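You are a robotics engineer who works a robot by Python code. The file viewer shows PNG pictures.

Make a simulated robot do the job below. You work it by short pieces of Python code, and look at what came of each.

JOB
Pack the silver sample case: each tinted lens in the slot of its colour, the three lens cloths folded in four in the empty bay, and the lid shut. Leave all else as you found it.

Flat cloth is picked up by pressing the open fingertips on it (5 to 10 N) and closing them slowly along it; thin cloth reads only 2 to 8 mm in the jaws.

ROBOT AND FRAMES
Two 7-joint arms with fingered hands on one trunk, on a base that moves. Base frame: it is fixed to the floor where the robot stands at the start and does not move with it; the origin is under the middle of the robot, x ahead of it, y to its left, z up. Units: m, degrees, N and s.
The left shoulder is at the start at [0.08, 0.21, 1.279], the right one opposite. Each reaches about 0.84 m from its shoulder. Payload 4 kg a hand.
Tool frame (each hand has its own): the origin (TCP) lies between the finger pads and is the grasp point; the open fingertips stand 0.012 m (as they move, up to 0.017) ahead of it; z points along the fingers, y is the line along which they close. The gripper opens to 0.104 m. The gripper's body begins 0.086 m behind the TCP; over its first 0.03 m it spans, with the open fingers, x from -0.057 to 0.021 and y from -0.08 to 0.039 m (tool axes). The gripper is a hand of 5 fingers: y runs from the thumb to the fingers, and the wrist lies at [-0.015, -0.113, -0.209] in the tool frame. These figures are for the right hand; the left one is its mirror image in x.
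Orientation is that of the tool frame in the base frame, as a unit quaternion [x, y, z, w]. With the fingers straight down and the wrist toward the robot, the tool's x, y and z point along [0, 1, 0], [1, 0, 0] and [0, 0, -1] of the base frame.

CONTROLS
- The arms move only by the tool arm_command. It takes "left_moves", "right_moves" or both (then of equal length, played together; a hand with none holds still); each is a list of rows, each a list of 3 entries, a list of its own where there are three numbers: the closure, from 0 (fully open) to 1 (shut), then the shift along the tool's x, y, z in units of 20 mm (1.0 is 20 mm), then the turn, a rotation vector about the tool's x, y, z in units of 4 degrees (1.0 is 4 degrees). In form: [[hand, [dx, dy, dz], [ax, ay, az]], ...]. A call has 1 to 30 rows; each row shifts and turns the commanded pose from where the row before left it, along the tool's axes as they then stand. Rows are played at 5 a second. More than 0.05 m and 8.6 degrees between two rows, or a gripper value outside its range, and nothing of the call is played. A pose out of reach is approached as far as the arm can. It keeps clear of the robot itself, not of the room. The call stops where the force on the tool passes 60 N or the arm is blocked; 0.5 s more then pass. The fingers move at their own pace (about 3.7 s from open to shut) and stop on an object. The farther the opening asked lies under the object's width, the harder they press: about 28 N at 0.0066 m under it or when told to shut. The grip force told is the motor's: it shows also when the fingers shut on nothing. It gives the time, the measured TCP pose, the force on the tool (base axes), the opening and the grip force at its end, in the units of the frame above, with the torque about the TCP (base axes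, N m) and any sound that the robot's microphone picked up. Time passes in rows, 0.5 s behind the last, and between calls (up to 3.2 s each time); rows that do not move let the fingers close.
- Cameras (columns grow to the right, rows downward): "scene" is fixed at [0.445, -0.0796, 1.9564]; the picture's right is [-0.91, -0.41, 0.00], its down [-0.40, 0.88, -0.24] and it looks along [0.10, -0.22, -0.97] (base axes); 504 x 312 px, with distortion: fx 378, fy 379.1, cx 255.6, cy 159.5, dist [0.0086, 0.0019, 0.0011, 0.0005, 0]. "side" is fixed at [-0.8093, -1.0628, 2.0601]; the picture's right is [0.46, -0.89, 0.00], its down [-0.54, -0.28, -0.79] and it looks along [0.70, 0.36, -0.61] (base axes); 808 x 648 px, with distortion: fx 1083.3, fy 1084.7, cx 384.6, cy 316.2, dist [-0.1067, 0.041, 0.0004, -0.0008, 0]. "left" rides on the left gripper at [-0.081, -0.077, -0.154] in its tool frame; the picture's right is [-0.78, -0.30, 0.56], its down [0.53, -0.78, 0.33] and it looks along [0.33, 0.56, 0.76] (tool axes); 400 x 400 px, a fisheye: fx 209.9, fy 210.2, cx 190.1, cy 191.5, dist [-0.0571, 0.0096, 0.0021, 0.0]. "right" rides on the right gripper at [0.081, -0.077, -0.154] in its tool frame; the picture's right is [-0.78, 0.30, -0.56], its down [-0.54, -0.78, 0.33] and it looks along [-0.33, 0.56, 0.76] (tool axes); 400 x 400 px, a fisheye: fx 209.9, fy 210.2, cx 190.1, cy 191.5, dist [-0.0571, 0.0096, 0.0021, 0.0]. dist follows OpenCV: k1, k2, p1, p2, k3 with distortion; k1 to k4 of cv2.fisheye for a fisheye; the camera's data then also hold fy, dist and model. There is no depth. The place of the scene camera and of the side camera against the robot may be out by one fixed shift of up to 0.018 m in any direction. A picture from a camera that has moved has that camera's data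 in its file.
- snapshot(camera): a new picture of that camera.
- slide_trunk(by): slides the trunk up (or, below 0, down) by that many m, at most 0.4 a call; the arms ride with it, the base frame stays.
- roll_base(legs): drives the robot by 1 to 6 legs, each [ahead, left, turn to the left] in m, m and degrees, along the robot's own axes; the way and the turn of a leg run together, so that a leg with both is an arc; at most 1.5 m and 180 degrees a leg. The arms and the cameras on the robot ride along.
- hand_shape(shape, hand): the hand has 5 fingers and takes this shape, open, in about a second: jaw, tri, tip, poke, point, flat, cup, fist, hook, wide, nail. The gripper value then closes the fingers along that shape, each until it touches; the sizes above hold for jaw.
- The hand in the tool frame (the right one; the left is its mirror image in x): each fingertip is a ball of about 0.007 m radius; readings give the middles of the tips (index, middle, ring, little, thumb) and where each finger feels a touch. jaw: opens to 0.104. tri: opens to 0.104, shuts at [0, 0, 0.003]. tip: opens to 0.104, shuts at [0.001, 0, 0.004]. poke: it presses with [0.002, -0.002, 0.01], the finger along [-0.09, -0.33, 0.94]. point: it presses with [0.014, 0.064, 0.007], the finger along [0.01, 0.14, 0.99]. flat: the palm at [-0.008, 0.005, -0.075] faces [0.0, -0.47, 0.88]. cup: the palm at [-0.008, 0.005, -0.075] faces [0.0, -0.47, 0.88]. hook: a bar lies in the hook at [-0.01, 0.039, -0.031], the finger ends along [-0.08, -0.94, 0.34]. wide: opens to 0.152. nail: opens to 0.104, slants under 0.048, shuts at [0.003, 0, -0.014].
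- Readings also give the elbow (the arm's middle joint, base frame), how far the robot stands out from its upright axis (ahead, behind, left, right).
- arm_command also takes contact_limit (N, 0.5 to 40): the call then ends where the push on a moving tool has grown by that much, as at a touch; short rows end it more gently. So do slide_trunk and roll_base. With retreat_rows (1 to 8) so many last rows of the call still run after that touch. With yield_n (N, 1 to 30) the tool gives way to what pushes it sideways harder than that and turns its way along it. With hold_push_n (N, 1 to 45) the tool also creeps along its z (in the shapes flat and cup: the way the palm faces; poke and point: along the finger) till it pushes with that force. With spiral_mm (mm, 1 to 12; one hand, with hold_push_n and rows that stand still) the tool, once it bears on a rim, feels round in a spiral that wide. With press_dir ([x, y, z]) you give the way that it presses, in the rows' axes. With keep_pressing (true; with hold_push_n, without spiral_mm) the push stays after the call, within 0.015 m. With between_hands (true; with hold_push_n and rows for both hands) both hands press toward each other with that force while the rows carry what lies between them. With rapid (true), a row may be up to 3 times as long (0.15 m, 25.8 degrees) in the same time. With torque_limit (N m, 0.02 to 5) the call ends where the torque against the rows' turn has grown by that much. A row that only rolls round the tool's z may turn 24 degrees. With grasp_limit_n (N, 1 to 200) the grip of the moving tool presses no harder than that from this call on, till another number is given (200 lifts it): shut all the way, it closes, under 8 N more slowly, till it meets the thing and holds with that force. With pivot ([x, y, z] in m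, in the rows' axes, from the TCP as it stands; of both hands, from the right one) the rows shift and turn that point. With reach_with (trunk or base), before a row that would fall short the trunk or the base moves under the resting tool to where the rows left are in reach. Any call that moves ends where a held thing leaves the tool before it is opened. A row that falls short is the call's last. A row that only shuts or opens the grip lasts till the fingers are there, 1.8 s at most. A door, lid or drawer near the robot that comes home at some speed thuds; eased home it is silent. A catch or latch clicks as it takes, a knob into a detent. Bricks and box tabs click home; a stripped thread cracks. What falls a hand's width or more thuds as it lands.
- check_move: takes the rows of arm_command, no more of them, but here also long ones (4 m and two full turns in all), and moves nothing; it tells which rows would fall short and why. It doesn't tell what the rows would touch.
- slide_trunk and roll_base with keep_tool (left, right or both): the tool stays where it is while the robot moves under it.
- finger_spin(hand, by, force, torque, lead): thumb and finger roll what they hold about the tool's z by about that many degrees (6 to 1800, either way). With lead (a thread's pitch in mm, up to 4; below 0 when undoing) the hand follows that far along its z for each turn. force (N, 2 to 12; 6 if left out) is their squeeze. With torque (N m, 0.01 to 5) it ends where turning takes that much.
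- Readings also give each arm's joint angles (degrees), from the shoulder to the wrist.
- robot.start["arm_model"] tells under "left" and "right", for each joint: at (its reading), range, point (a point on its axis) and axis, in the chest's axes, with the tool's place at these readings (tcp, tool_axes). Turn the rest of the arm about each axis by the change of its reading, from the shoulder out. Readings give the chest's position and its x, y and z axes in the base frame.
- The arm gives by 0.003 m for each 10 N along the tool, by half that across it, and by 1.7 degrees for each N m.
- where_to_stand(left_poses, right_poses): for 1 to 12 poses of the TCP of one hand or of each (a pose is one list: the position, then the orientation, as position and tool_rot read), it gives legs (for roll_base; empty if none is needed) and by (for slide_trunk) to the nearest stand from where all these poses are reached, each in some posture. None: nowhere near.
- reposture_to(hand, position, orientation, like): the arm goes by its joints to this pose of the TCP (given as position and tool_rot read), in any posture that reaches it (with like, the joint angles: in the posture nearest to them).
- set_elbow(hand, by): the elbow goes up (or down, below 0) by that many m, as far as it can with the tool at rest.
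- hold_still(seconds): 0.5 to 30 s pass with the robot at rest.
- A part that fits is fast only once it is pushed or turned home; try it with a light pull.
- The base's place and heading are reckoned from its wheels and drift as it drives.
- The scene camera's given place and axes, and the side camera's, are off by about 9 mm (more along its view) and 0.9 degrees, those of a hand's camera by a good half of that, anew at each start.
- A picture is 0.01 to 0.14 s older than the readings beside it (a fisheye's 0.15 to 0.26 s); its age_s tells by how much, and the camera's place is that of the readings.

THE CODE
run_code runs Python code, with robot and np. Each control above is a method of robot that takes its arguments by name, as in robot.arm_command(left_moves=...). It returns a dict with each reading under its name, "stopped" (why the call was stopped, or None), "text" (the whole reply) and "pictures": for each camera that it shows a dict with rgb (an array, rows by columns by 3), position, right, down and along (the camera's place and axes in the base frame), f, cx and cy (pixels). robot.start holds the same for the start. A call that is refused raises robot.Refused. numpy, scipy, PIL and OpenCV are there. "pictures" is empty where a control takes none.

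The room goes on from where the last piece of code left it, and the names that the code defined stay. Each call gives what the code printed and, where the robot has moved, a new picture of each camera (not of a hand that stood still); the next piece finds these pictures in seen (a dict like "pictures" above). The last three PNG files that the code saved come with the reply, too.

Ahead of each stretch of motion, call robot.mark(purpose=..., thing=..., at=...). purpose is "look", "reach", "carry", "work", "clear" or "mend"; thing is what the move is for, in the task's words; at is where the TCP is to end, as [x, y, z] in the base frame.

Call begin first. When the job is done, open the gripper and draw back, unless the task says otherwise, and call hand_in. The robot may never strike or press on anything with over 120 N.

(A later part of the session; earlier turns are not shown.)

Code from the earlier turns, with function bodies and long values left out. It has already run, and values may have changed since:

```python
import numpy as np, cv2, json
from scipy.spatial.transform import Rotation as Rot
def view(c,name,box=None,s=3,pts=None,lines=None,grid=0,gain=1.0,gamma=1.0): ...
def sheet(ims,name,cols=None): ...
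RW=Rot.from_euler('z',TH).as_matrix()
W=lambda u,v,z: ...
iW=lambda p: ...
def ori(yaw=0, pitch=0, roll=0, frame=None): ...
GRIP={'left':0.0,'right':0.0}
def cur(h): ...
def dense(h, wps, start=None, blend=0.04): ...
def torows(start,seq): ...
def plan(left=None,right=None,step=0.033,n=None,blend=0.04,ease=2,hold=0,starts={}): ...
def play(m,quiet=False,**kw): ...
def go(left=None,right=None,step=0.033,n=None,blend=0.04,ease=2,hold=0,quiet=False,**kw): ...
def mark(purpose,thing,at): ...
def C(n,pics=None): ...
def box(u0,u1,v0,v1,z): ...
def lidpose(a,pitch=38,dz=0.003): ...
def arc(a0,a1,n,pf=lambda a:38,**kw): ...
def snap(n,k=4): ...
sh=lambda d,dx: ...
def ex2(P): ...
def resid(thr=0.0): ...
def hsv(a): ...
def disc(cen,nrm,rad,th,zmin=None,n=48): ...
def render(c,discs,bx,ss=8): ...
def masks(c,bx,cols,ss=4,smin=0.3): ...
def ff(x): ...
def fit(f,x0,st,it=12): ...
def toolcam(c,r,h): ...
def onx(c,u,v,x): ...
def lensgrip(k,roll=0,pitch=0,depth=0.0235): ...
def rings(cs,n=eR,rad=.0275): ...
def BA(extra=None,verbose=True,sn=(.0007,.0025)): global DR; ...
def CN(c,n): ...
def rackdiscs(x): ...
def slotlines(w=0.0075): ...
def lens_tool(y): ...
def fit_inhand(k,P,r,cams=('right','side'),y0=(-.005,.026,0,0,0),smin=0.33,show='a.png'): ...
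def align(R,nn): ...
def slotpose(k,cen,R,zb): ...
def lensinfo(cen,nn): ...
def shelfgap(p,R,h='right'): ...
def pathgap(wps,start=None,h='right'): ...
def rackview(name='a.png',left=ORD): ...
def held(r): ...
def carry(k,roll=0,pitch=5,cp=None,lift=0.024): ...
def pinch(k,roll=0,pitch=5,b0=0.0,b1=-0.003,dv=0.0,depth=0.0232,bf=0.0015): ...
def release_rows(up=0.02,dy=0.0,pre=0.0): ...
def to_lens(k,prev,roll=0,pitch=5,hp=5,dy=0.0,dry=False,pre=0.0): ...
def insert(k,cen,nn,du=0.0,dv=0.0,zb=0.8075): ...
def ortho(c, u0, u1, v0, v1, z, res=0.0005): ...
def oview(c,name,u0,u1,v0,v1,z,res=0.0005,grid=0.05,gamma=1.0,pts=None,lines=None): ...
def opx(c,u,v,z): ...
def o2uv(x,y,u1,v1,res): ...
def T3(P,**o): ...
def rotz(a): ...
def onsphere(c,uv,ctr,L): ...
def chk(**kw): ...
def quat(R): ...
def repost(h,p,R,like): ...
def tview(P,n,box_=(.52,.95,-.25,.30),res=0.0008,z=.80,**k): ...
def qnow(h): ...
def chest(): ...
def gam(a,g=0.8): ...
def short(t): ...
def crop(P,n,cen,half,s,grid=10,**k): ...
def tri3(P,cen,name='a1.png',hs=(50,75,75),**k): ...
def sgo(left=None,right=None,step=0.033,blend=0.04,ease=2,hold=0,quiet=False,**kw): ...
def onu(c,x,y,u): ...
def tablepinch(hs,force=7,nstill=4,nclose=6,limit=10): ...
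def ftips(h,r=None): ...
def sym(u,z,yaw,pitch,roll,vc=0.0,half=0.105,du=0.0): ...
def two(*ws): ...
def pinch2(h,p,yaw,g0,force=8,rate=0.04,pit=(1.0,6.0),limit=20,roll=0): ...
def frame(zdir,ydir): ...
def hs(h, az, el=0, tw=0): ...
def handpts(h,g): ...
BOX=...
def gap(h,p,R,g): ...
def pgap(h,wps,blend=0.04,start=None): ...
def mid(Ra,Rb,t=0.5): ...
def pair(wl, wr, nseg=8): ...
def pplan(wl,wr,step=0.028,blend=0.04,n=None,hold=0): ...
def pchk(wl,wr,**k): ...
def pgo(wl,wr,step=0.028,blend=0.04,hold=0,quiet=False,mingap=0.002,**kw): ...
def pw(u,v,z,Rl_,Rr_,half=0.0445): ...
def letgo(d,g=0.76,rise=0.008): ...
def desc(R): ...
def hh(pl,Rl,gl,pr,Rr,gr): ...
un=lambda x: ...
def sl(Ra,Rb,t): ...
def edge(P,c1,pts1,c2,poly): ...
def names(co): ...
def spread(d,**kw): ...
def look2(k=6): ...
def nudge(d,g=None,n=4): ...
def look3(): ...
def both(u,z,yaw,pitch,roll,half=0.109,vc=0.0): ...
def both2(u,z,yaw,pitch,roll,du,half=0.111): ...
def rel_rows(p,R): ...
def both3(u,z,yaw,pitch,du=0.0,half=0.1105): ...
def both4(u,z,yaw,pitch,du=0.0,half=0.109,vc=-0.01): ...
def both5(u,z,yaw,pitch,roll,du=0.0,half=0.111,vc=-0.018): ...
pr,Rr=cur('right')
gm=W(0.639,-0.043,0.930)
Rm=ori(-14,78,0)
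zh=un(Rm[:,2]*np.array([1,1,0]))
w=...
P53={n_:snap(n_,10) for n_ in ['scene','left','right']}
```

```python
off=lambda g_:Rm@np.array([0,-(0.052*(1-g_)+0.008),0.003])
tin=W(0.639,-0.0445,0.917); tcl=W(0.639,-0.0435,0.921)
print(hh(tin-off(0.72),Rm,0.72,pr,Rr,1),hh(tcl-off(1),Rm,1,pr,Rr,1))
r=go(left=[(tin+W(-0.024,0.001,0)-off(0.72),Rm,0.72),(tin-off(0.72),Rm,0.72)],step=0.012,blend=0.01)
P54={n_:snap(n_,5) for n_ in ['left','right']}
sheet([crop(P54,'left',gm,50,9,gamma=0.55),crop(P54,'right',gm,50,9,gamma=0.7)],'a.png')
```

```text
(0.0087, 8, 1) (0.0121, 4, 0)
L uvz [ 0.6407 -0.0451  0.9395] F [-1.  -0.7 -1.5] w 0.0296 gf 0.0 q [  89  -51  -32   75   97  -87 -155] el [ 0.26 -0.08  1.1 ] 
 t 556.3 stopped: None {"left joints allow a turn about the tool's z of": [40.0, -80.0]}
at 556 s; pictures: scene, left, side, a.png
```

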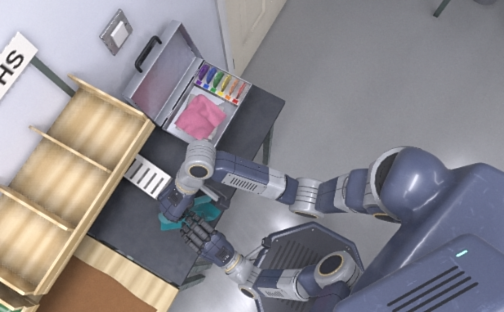

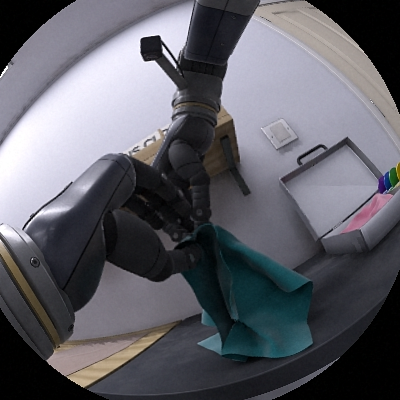

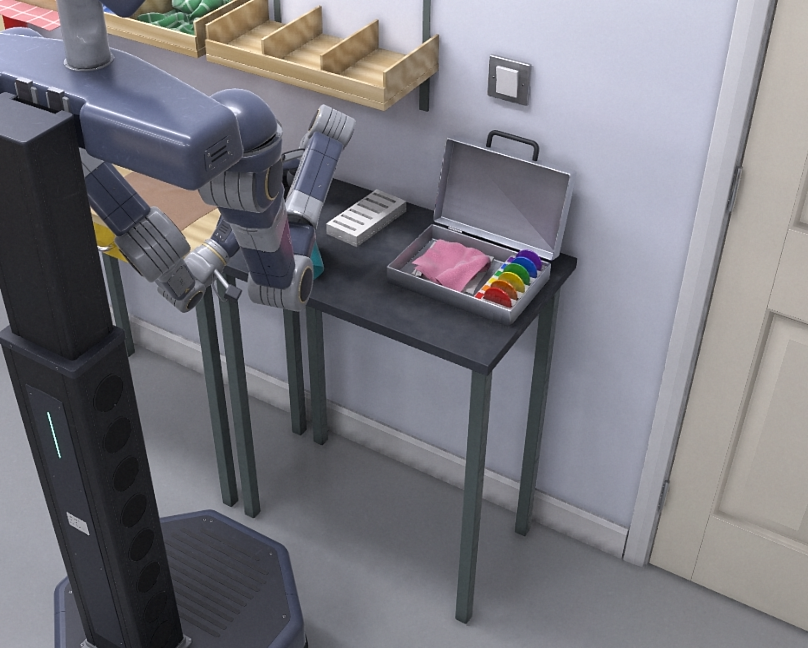

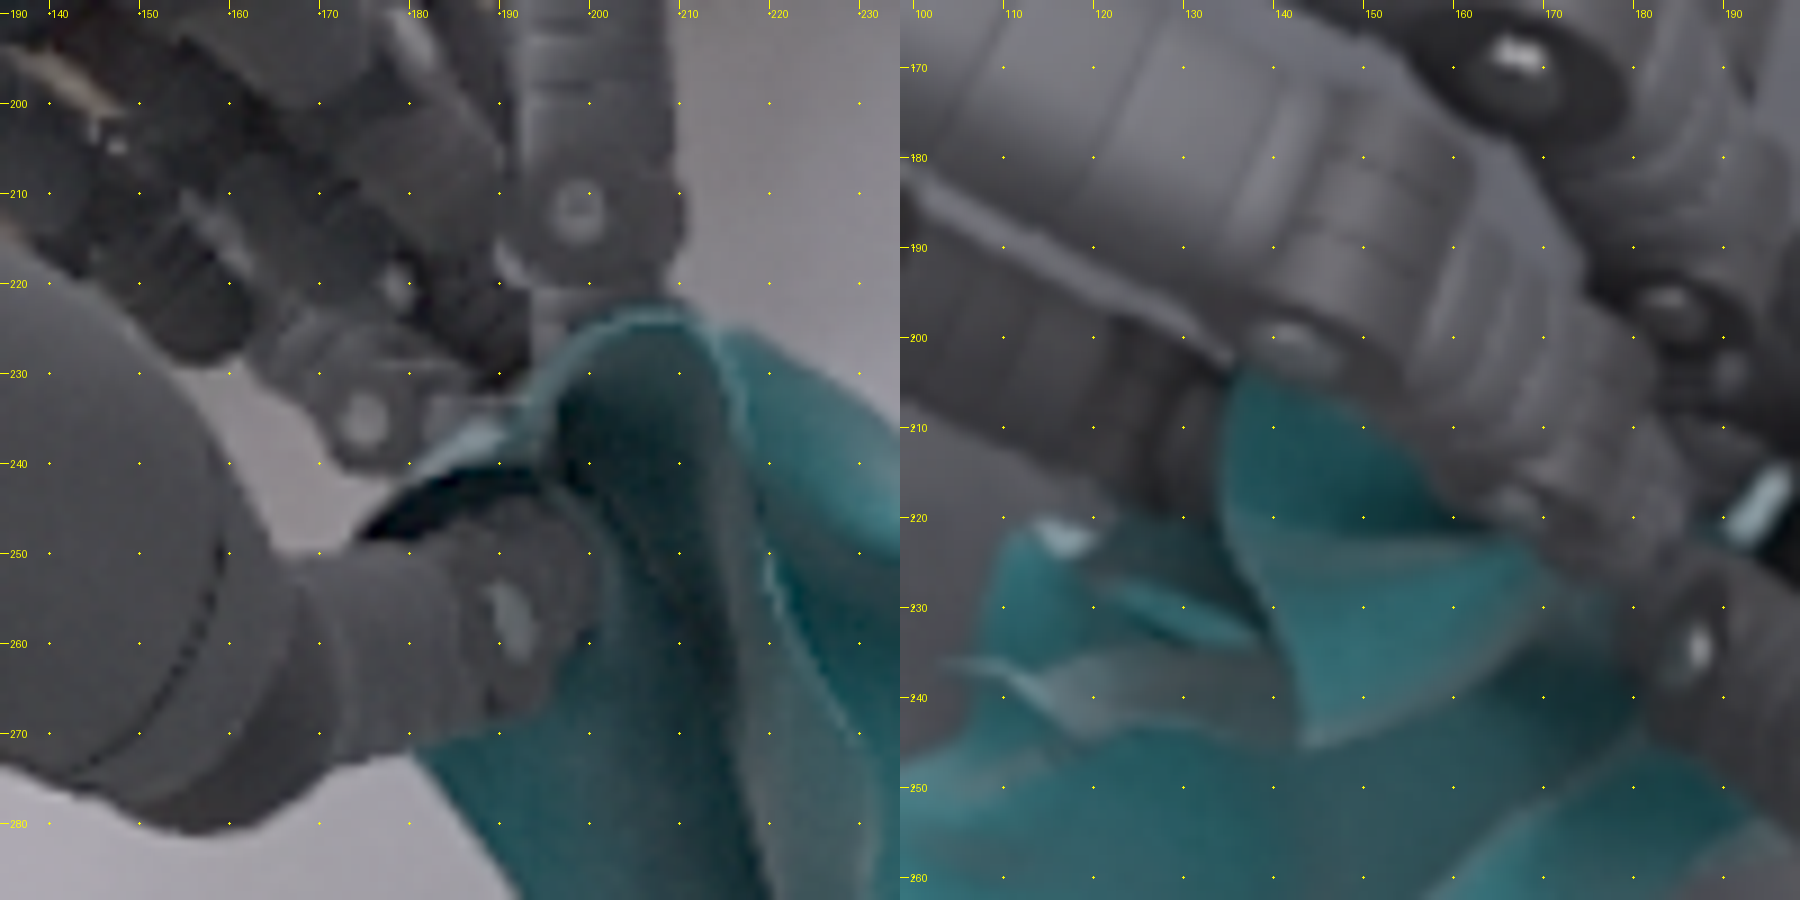

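```python
import inspect
P={n_:snap(n_,6) for n_ in ['left','right','scene','side']}
pl,Rl=cur('left'); pr,Rr=cur('right')
print(np.round(iW(pl),4),np.round(iW(pr),4),GRIP)
sheet([view(C('left',P),None,box=(0,0,400,400),s=2.4,grid=50,gamma=0.7),view(C('right',P),None,box=(0,0,400,400),s=2.4,grid=50,gamma=0.7)],'a.png')
sheet([tview(P,'scene',box_=(.50,.95,-.55,.25),res=0.0009),crop(P,'side',pr,90,4.5)],'b.png')
```

```text
[ 0.6407 -0.0451  0.9395] [ 0.6741 -0.0507  0.9351] {'left': 0.72, 'right': 1.0}
at 556 s; pictures: a.png, b.png
```

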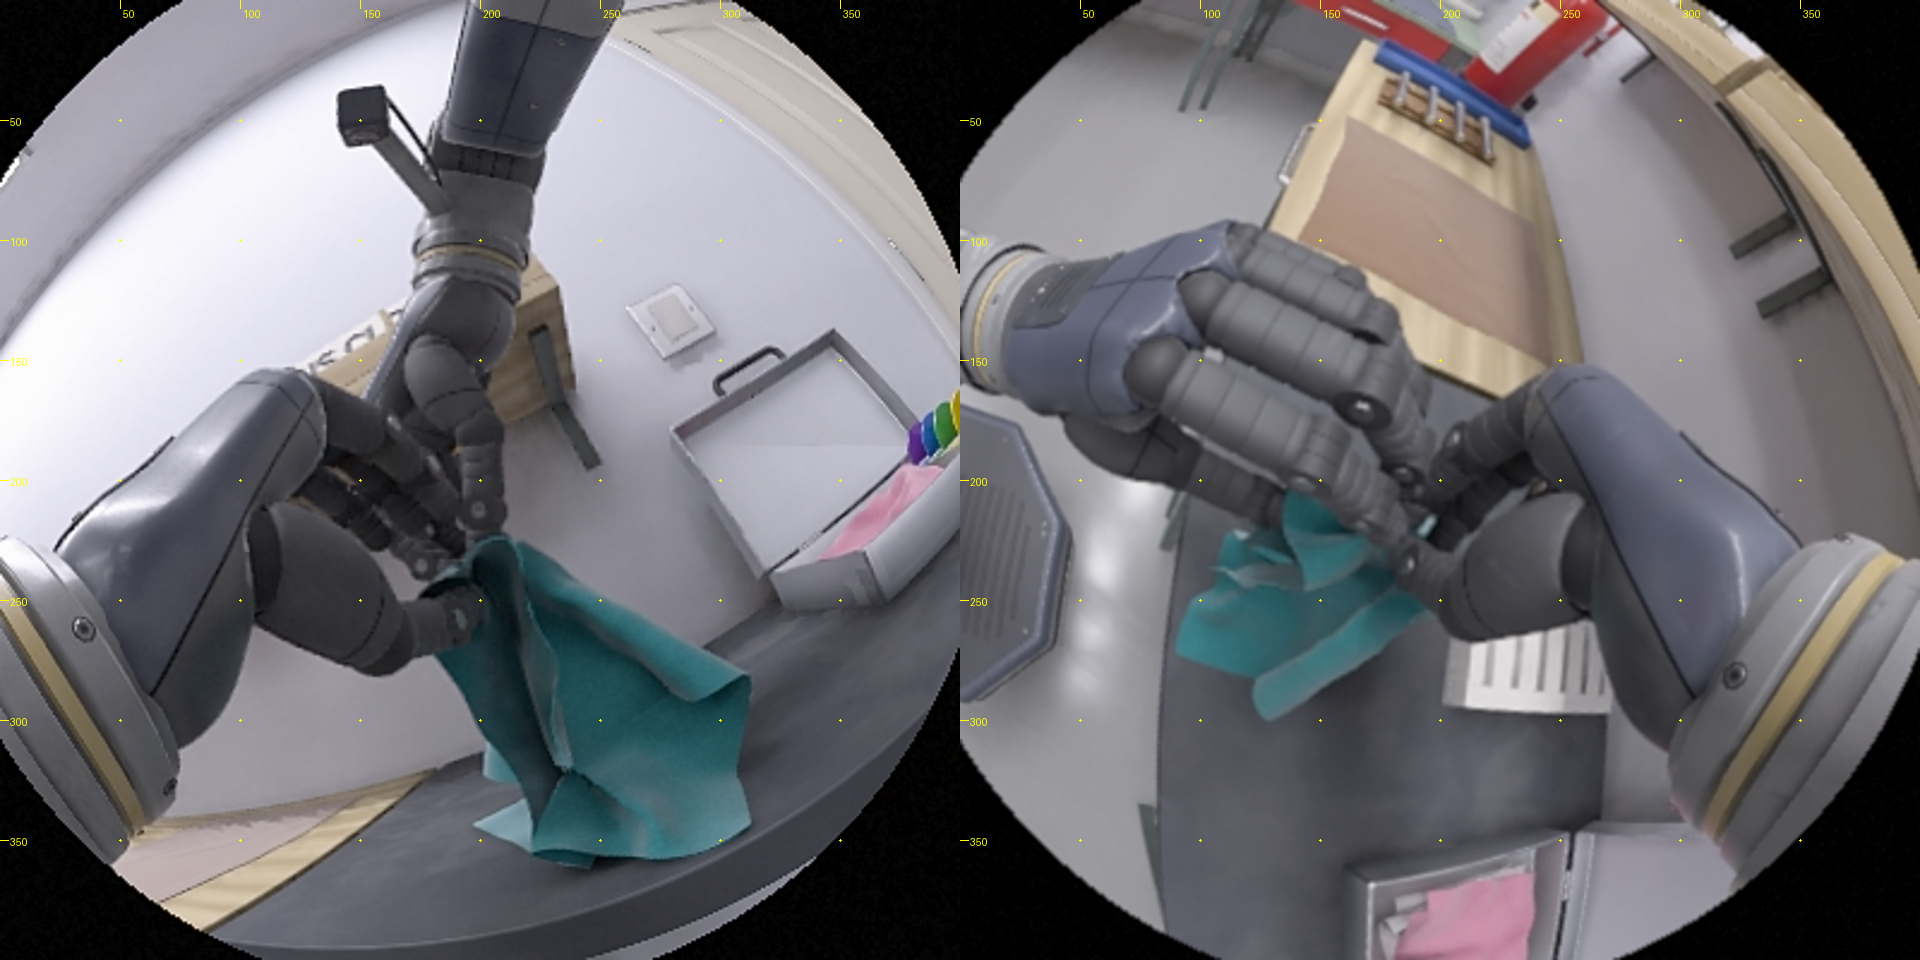

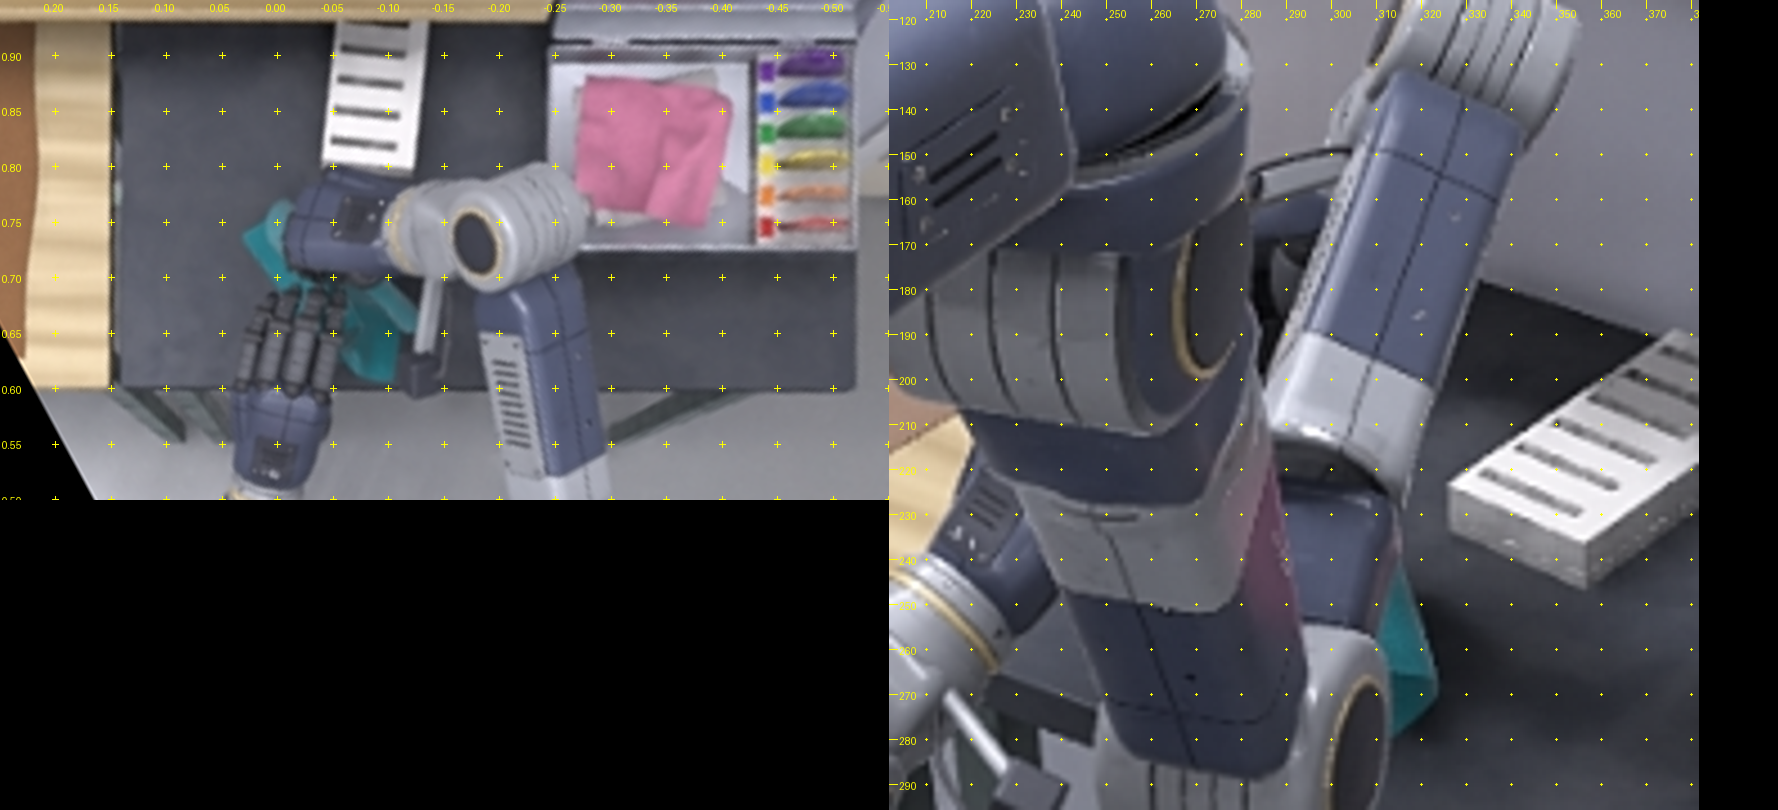

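```python
gs=[0.77,0.82,0.87,0.92,0.96,1,1,1]
seq=[]
for g_ in gs:
    t=(g_-0.72)/0.28
    th=tin*(1-t)+tcl*t
    seq.append((th-off(g_),Rm,g_))
pr,Rr=cur('right')
print([hh(s[0],Rm,s[2],pr,Rr,1.0)[0] for s in seq]); print([np.round(iW(s[0]),4) for s in seq][-1])
mark('reach','teal lens cloth, middle of its edge',seq[-1][0])
r=play({'left_moves':torows(cur('left'),seq)},grasp_limit_n=12)
print(r['text'][-900:])
P={n_:snap(n_,6) for n_ in ['left','right']}
pl,Rl=cur('left')
sheet([crop(P,'left',pl,60,7.5,gamma=0.6),crop(P,'right',pl,60,7.5,gamma=0.6)],'a.png')
```

```text
[0.0112, 0.0136, 0.0142, 0.013, 0.0126, 0.0127, 0.0127, 0.0127]
[ 0.6378 -0.0432  0.9294]
L uvz [ 0.6377 -0.0432  0.9298] F [-1.1 -1.1 -0.5] w 0.0 gf 9.4 q [  89  -50  -32   73   98  -88 -156] el [ 0.26 -0.08  1.1 ] 
 t 558.4 stopped: None {'left_mean force': [-1.44, -1.12, -0.38], 'right_mean force': [-0.56, 0.52, 0.86], "left joints allow a turn about the tool's z of": [40.0, -90.0]}
8, 72.8, 97.8, -87.8, -155.7]
left_elbow: [0.255, -0.101, 1.0969]
right_position: [0.6678, -0.1038, 0.935]
right_tool_rot: [0.193, 0.981, -0.007, -0.001]
right_force: [-0.6, 0.5, 0.8]
right_mean force: [-0.56, 0.52, 0.86]
right_wrist_torque: [-0.26, -0.03, 0.06]
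right_width: 0.0051
right_finger_force: 12.8
right_shape: jaw
right_fingertips: [[0.0063, 0.0114, 0.0038], [-0.0106, 0.0092, 0.0036], [-0.0282, 0.0052, 0.0], [-0.0411, 0.0057, -0.0119], [0.0007, -0.0023, -0.0001]]
right_joint angles: [-15.4, 28.0, 0.8, 86.4, 29.4, -92.4, -50.2]
right_elbow: [0.377, -0.258, 1.005]
left joints allow a turn about the tool's z of: [40.0, -90.0]
trunk travel left (down, up): [-0.654, 0.186]
robot x, y, heading: [0.1973, -0.0661, -4.3]
stands out: [0.54, 0.27, 0.28, 0.29]
chest position: [0.1946, -0.0676, 1.2789]
chest axes: [[0.9972, -0.0753, -0.0019], [0.0753, 0.9972, 0.0005], [0.0019, -0.0006, 1.0]]
at 559 s; pictures: scene, left, side, a.png
```

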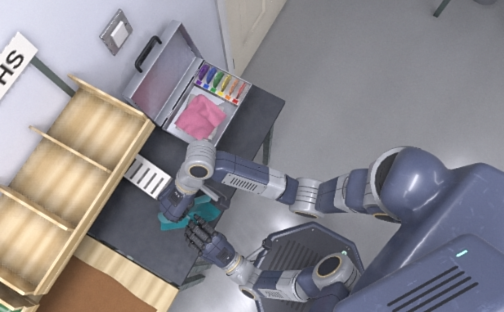

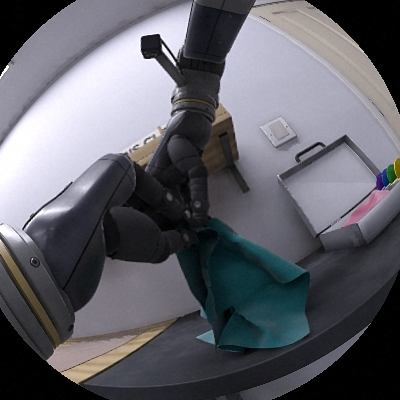

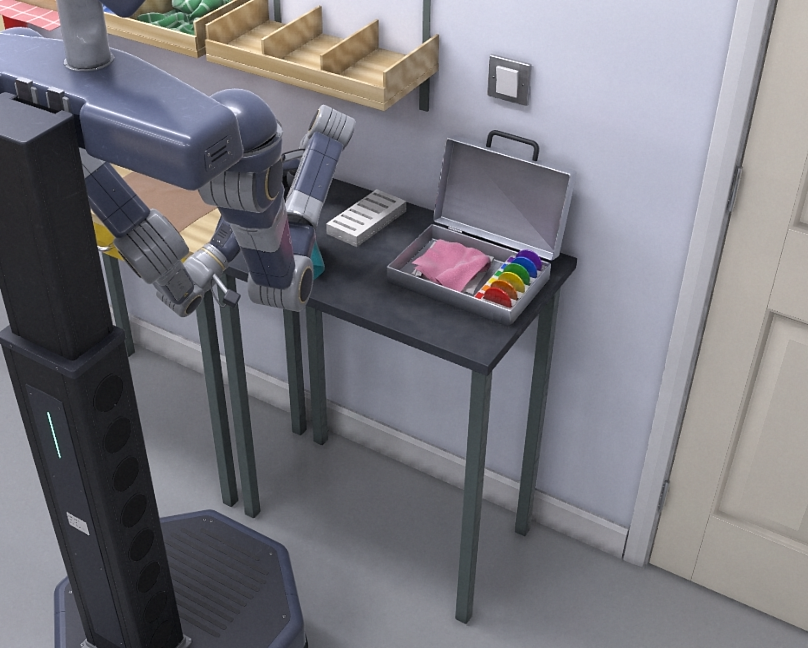

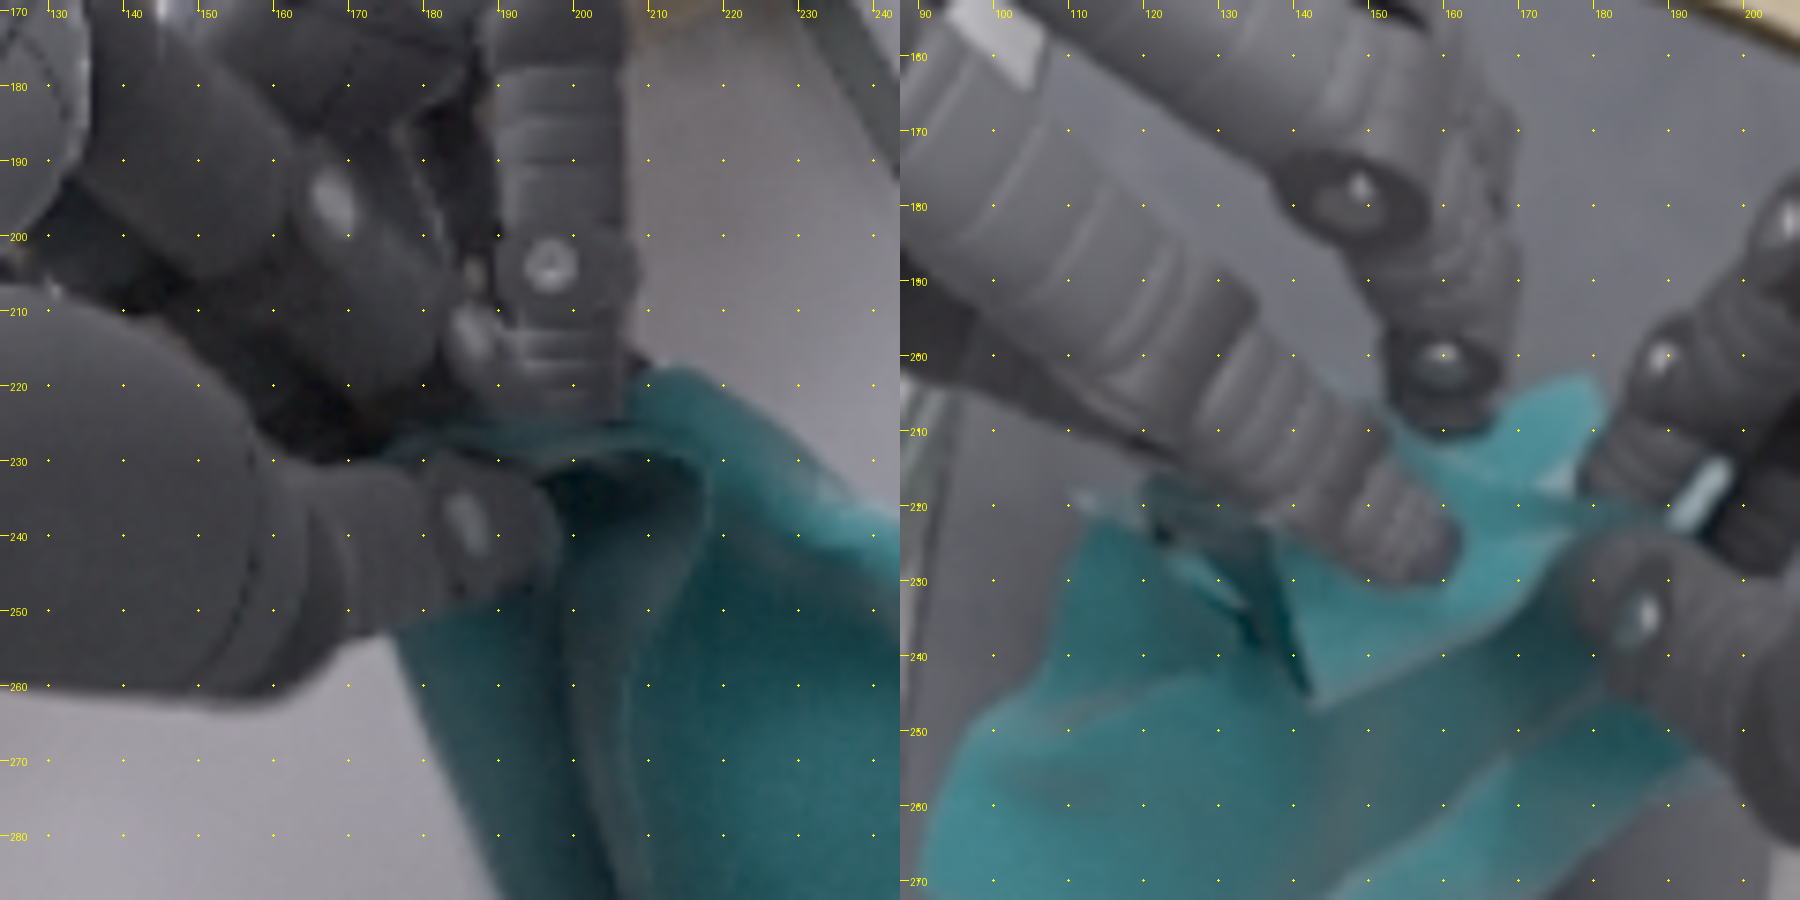

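```python
print(BOX)
pl,Rl=cur('left'); pr,Rr=cur('right')
for yl,pt in ((-30,25),(-20,30),(-45,25),(-30,10)):
    pL=W(.60,-.03,.96); RL=ori(yl,pt,0)
    t=robot.check_move(**plan(left=[(pL,RL,1)]))['text']
    print('L',yl,pt,short(t))
    for az,el in ((25,-30),(35,-30),(45,-30),(35,-15),(50,-15),(35,0)):
        RR=hs('right',az,el); pR=W(.60,-.03,.845)
        print('   ',az,el,hh(pL,RL,1,pR,RR,.5),gap('right',pR,RR,.5),np.round(iW(pR+RR@np.array([-.015,-.113,-.209])),3))
print(t)
```

```text
{'shelf': (0.793, 0.99, -0.186, 0.7, 1.123, 1.139), 'lip': (0.793, 0.803, -0.186, 0.7, 1.123, 1.169), 'table': (0.6, 0.99, -0.52, 1.2, 0.77, 0.798), 'rack': (0.79, 0.97, -0.137, -0.04, 0.798, 0.824), 'case_f': (0.718, 0.722, -0.504, -0.237, 0.798, 0.838), 'case_l': (0.718, 0.893, -0.241, -0.237, 0.798, 0.838), 'case_b': (0.889, 0.893, -0.504, -0.237, 0.798, 0.838), 'lens': (0.718, 0.893, -0.504, -0.424, 0.798, 0.864), 'wall': (0.99, 1.2, -2, 2, 0, 2.5), 'brk': (0.81, 0.99, -0.168, -0.142, 1.103, 1.123), 'div0': (0.8, 0.99, -0.186, -0.178, 1.123, 1.2), 'div1': (0.8, 0.99, -0.0465, -0.038500000000000006, 1.123, 1.2), 'div2': (0.8, 0.99, 0.0925, 0.1005, 1.123, 1.2), 'div3': (0.8, 0.99, 0.228, 0.23600000000000002, 1.123, 1.2)}
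L -30 25 OK
    25 -30 (0.0169, 19, 23) (0.0158, 'table', 8) [ 0.381 -0.007  0.937]
    35 -30 (0.0248, 19, 23) (0.0126, 'table', 12) [ 0.381 -0.046  0.937]
    45 -30 (0.034, 23, 23) (0.0103, 'table', 12) [ 0.387 -0.083  0.937]
    35 -15 (0.0545, 23, 23) (0.0026, 'table', 12) [ 0.367 -0.055  0.885]
    50 -15 (0.0647, 23, 23) (0.0023, 'table', 12) [ 0.381 -0.115  0.885]
    35 0 (0.0934, 23, 23) (-0.005, 'table', 13) [ 0.364 -0.057  0.83 ]
L -20 30 no(7.. 8|row 7: the arm would meet the robot's body)
    25 -30 (0.0052, 21, 23) (0.0158, 'table', 8) [ 0.381 -0.007  0.937]
    35 -30 (0.0112, 19, 23) (0.0126, 'table', 12) [ 0.381 -0.046  0.937]
    45 -30 (0.0204, 19, 23) (0.0103, 'table', 12) [ 0.387 -0.083  0.937]
    35 -15 (0.0443, 23, 23) (0.0026, 'table', 12) [ 0.367 -0.055  0.885]
    50 -15 (0.0467, 23, 23) (0.0023, 'table', 12) [ 0.381 -0.115  0.885]
    35 0 (0.0791, 23, 23) (-0.005, 'table', 13) [ 0.364 -0.057  0.83 ]
L -45 25 OK
    25 -30 (0.0296, 19, 23) (0.0158, 'table', 8) [ 0.381 -0.007  0.937]
    35 -30 (0.0364, 23, 23) (0.0126, 'table', 12) [ 0.381 -0.046  0.937]
    45 -30 (0.0454, 23, 23) (0.0103, 'table', 12) [ 0.387 -0.083  0.937]
    35 -15 (0.0647, 23, 23) (0.0026, 'table', 12) [ 0.367 -0.055  0.885]
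    50 -15 (0.0857, 23, 23) (0.0023, 'table', 12) [ 0.381 -0.115  0.885]
    35 0 (0.0961, 16, 0) (-0.005, 'table', 13) [ 0.364 -0.057  0.83 ]
L -30 10 OK
    25 -30 (0.0371, 19, 23) (0.0158, 'table', 8) [ 0.381 -0.007  0.937]
    35 -30 (0.0417, 19, 23) (0.0126, 'table', 12) [ 0.381 -0.046  0.937]
    45 -30 (0.0481, 19, 23) (0.0103, 'table', 12) [ 0.387 -0.083  0.937]
    35 -15 (0.0836, 18, 23) (0.0026, 'table', 12) [ 0.367 -0.055  0.885]
    50 -15 (0.0889, 23, 23) (0.0023, 'table', 12) [ 0.381 -0.115  0.885]
    35 0 (0.095, 0, 0) (-0.005, 'table', 13) [ 0.364 -0.057  0.83 ]
every row is in reach
left fingertips at the last pose, as now bent (base frame): [[0.594, -0.086, 0.957], [0.604, -0.069, 0.957], [0.612, -0.055, 0.959], [0.62, -0.041, 0.972], [0.591, -0.074, 0.955]]
at 559 s; pictures: scene, side
```

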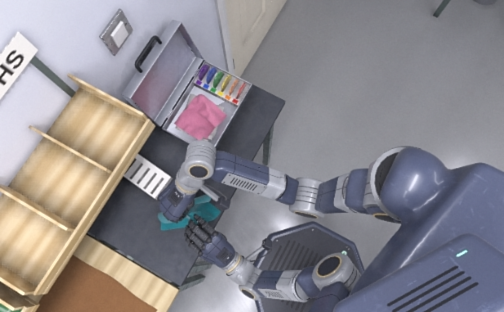

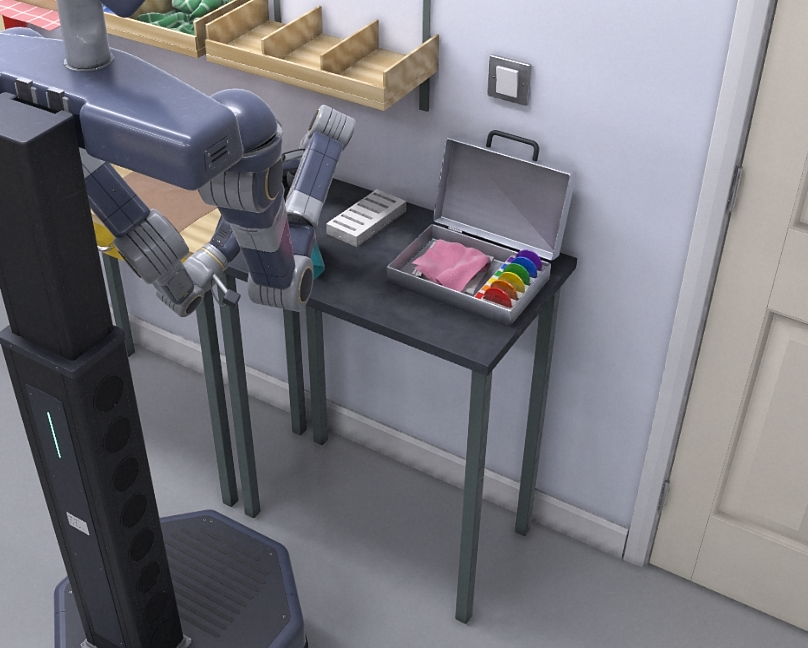

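```python
pl,Rl=cur('left'); pr,Rr=cur('right')
seq=rel_rows(pr,Rr)
print([ (np.round(iW(s[0]),4),hh(pl,Rl,1,s[0],s[1],s[2])) for s in seq])
seq=[(pr-Rr[:,1]*s_+RW@np.array([d_,0,0]),Rr,g_) for s_,d_,g_ in ((0.001,0,0.92),(0.004,0.001,0.86),(0.008,0.002,0.81),(0.011,0.003,0.78))]
print([ (np.round(iW(s[0]),4),hh(pl,Rl,1,s[0],s[1],s[2])) for s in seq])
RRs=hs('right',42,-25)
wp=[(W(.682,-.072,.965),Rr,.78),(W(.67,-.16,.985),sl(Rr,RRs,.25),.6),(W(.60,-.19,.92),sl(Rr,RRs,.8),.5),(W(.56,-.14,.885),RRs,.5)]
at,L,st=dense('right',wp,(seq[-1][0],Rr))
for t in np.linspace(0,L,14):
    p,R,g=at(t); print(np.round(iW(p),3),hh(pl,Rl,1,p,R,min(g,.78)),gap('right',p,R,min(g,.78)))
print(chk(right=wp))
```

```text
[(array([ 0.6742, -0.0498,  0.935 ]), (0.013, 4, 0)), (array([ 0.6751, -0.0469,  0.9349]), (0.0147, 4, 0)), (array([ 0.6763, -0.0431,  0.9349]), (0.0172, 0, 16)), (array([ 0.6773, -0.0403,  0.9348]), (0.0173, 0, 16))]
[(array([ 0.6736, -0.0517,  0.935 ]), (0.0128, 4, 0)), (array([ 0.6737, -0.0545,  0.9351]), (0.0138, 4, 0)), (array([ 0.6735, -0.0584,  0.9351]), (0.0146, 4, 0)), (array([ 0.6736, -0.0612,  0.9352]), (0.0155, 4, 0))]
[ 0.674 -0.061  0.935] (0.0155, 4, 0) (0.0852, 'lip', 20)
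[ 0.681 -0.08   0.967] (0.0357, 0, 0) (0.0638, 'shelf', 20)
[ 0.677 -0.109  0.973] (0.0515, 0, 0) (0.0657, 'shelf', 20)
[ 0.673 -0.138  0.98 ] (0.0747, 0, 0) (0.0707, 'lip', 20)
[ 0.667 -0.158  0.981] (0.0921, 0, 0) (0.0843, 'shelf', 20)
[ 0.657 -0.165  0.973] (0.0962, 0, 0) (0.1084, 'lip', 20)
[ 0.647 -0.17   0.964] (0.0987, 0, 0) (0.1299, 'case_f', 12)
[ 0.637 -0.174  0.954] (0.1031, 0, 0) (0.1182, 'case_f', 12)
[ 0.626 -0.179  0.944] (0.1095, 0, 0) (0.11, 'case_f', 12)
[ 0.616 -0.183  0.935] (0.1178, 0, 0) (0.1065, 'case_l', 12)
[ 0.605 -0.187  0.925] (0.1143, 23, 17) (0.1038, 'table', 12)
[ 0.592 -0.18   0.913] (0.0932, 23, 17) (0.0863, 'table', 12)
[ 0.576 -0.16   0.899] (0.0629, 23, 18) (0.0688, 'table', 12)
[ 0.56  -0.14   0.885] (0.0286, 23, 18) (0.0602, 'table', 8)
21 rows: every row is in reach
at 559 s; pictures: scene, side
```

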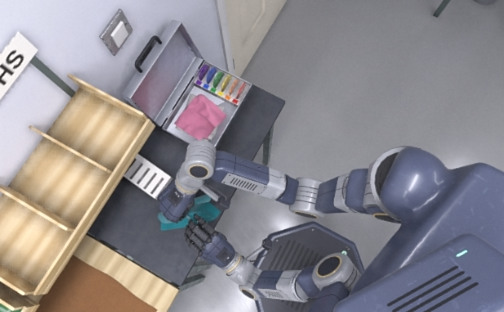

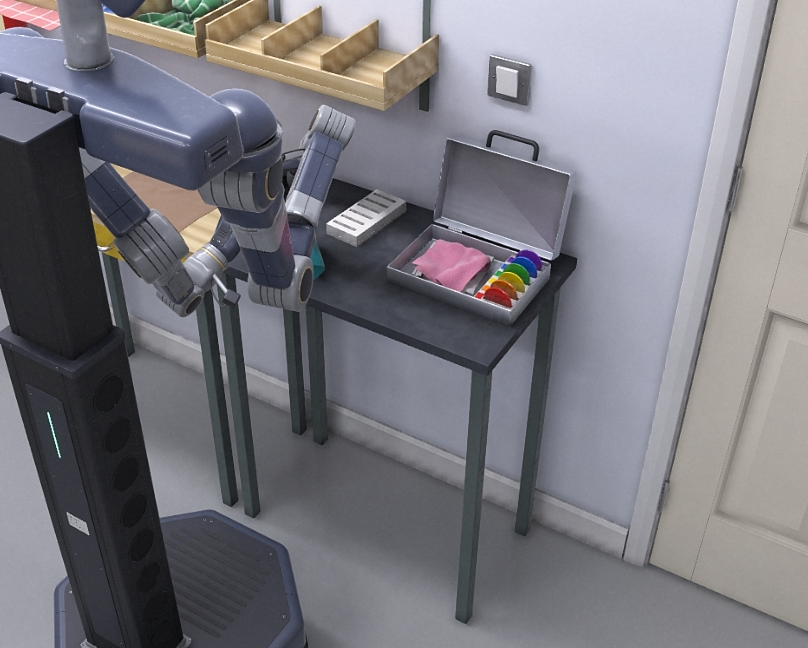

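```python
seq=[(pr+RW@np.array([d_,0,z_]),Rr,g_) for d_,z_,g_ in ((0,0,0.92),(0.001,0.001,0.86),(0.002,0.003,0.81),(0.003,0.008,0.78))]
wp=[(W(.682,-.068,.968),Rr,.76),(W(.665,-.16,.98),sl(Rr,RRs,.25),.65)]
m=plan(right=wp,starts={'right':(seq[-1][0],Rr)},step=0.028)
rows=torows((pr,Rr),seq)+[[min(r_[0],.78),r_[1],r_[2]] for r_ in m['right_moves']]
mark('clear','teal lens cloth',wp[-1][0])
print(short(robot.check_move(right_moves=rows)['text']),len(rows))
r=play({'right_moves':rows})
P={n_:snap(n_,6) for n_ in ['left','right','scene']}
pl,Rl=cur('left')
sheet([crop(P,'left',pl+np.array([0.02,0,-.06]),100,4.6,gamma=0.6,grid=20),crop(P,'right',pl+np.array([0.02,0,-.06]),100,4.6,gamma=0.6,grid=20)],'a.png')
```

```text
OK 13
R uvz [ 0.6646 -0.1593  0.9799] F [1.1 1.1 1.6] w 0.036 gf 0.2 q [ -4  17  16 102  43 -94 -40] el [ 0.35 -0.25  0.99] 
 t 563.1 stopped: None {"right joints allow a turn about the tool's z of": [120.0, -170.0]}
at 563 s; pictures: scene, right, side, a.png
```

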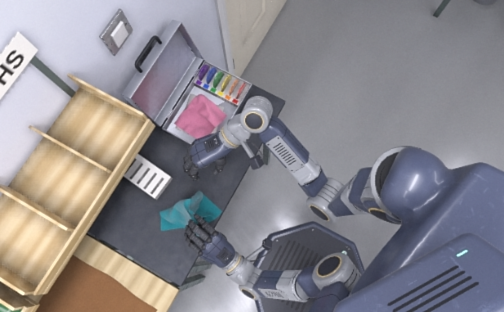

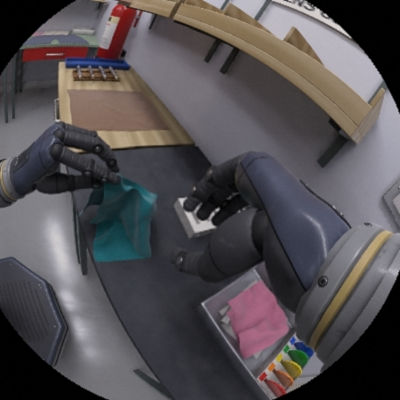

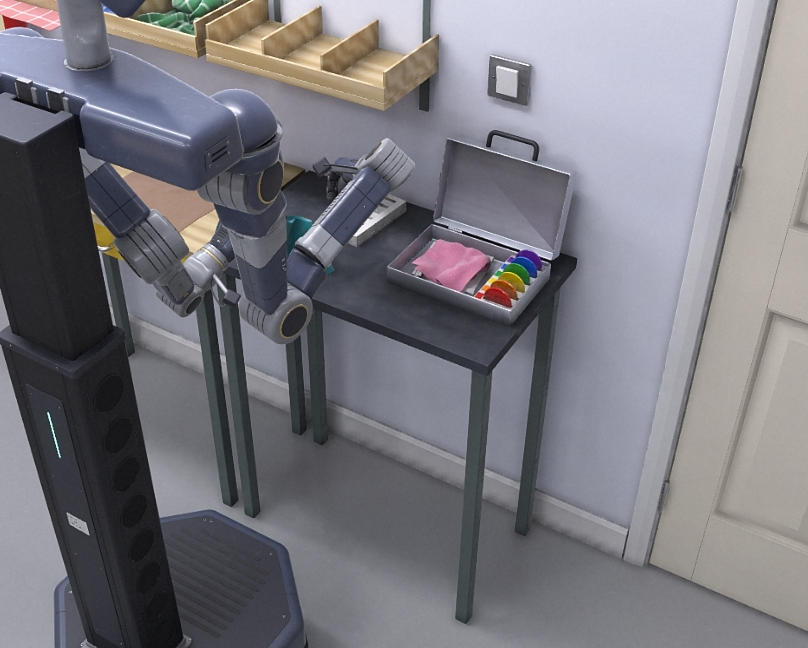

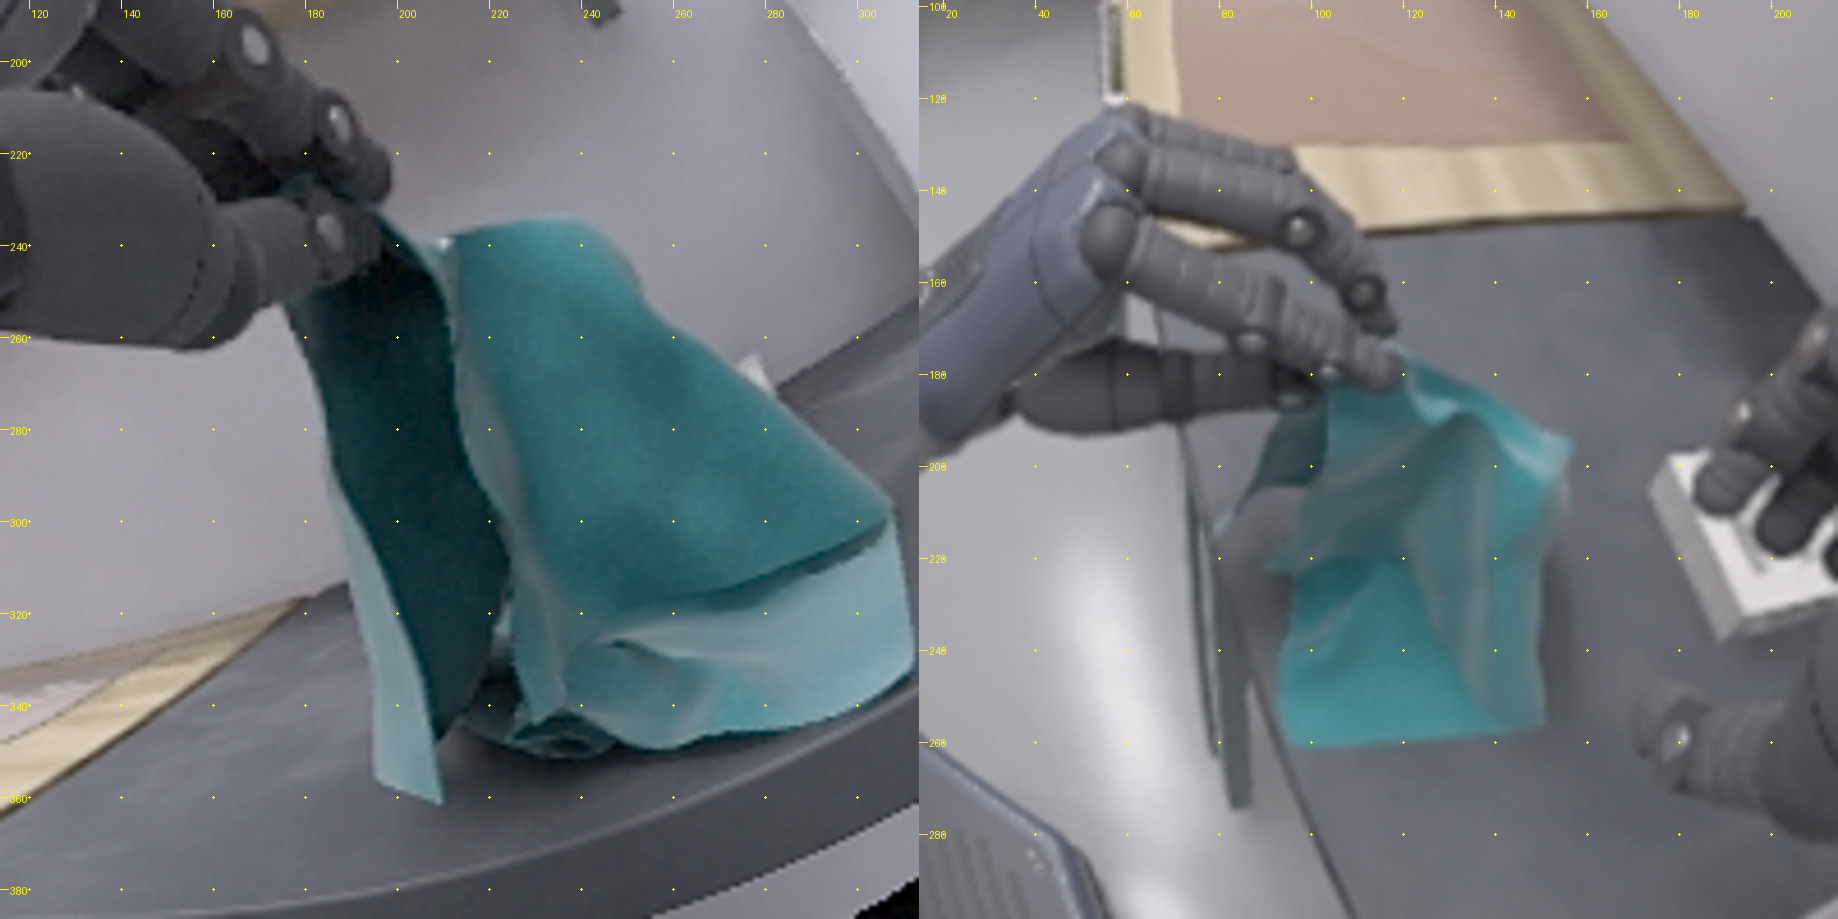

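```python
pl,Rl=cur('left'); pr,Rr=cur('right')
RLp=ori(-32,25,0)
wl=[(W(.665,-.015,1.00),sl(Rl,RLp,.45),1),(W(.715,.02,1.055),sl(Rl,RLp,.85),1),(W(.69,.012,1.015),RLp,1),(W(.595,-.025,.962),RLp,1)]
wr=[(W(.62,-.19,.94),sl(Rr,RRs,.6),.55),(W(.55,-.135,.885),RRs,.5)]
print(chk(left=wl,right=wr,step=0.028,blend=0.03))
m=plan(left=wl,right=wr,step=0.028,blend=0.03)
def unrows(h,rows):
    p,R=cur(h); out=[]
    for g,d,a in rows:
        p=p+R@np.array(d)*0.02; R=R@Rot.from_rotvec(np.radians(np.array(a)*4)).as_matrix(); out.append((p,R,g))
    return out
def audit(m,verbose=False):
    n=len(next(iter(m.values())))
    A=unrows('left',m['left_moves']) if 'left_moves' in m else [(*cur('left'),GRIP['left'])]*n
    B=unrows('right',m['right_moves']) if 'right_moves' in m else [(*cur('right'),GRIP['right'])]*n
    H=[hh(*a,*b) for a,b in zip(A,B)]; GL=[gap('left',*a) for a in A]; GR=[gap('right',*b) for b in B]
    if verbose:
        for a,b,h_,x,y in zip(A,B,H,GL,GR): print(np.round(iW(a[0]),3),np.round(iW(b[0]),3),round(float(np.linalg.norm(a[0]-b[0])),3),h_,x,y)
    return n,min(H),min(GL),min(GR)
print(audit(m))
```

```text
18 rows: every row is in reach
(18, (0.0852, 23, 23), (0.0609, 'shelf', 14), (0.0647, 'table', 8))
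at 563 s; pictures: scene, side
```

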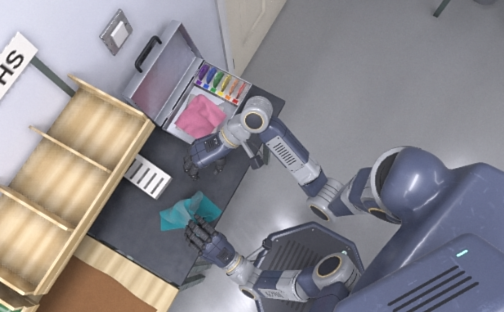

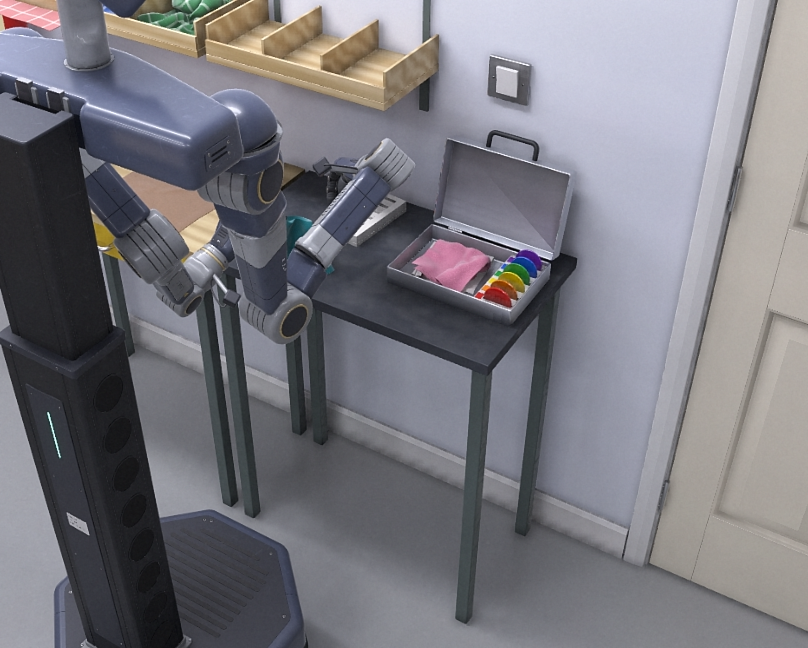

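```python
mark('reach','teal lens cloth, its two hanging corners',wr[-1][0])
r=sgo(left=wl,right=wr,step=0.026,blend=0.03)
P={n_:snap(n_,6) for n_ in ['left','right','scene']}
pl,Rl=cur('left')
sheet([crop(P,'left',pl+np.array([0.02,0,-.08]),90,5.1,gamma=0.6,grid=20),crop(P,'right',pl+np.array([0.02,0,-.08]),110,4.2,gamma=0.6,grid=20)],'a.png')
tview(P,'scene',box_=(.50,.86,-.2,.16),res=0.0005).save('b.png')
```

```text
L uvz [ 0.5948 -0.0244  0.9625] F [-0.1 -2.3 -0.3] w 0.0 gf 12.5 q [ 74 -55 -54 123  20 -65 -82] el [ 0.19 -0.08  1.12] 
R uvz [ 0.5501 -0.1346  0.885 ] F [-2.3  0.7  1.9] w 0.0507 gf 0.1 q [-12 -40 -15 105  75  24  -2] el [ 0.08 -0.31  1.06] 
 t 567.9 stopped: None {"left joints allow a turn about the tool's z of": [60.0, 0.0], "right joints allow a turn about the tool's z of": [10.0, -270.0]}
at 568 s; pictures: scene, right, left, side, a.png, b.png
```

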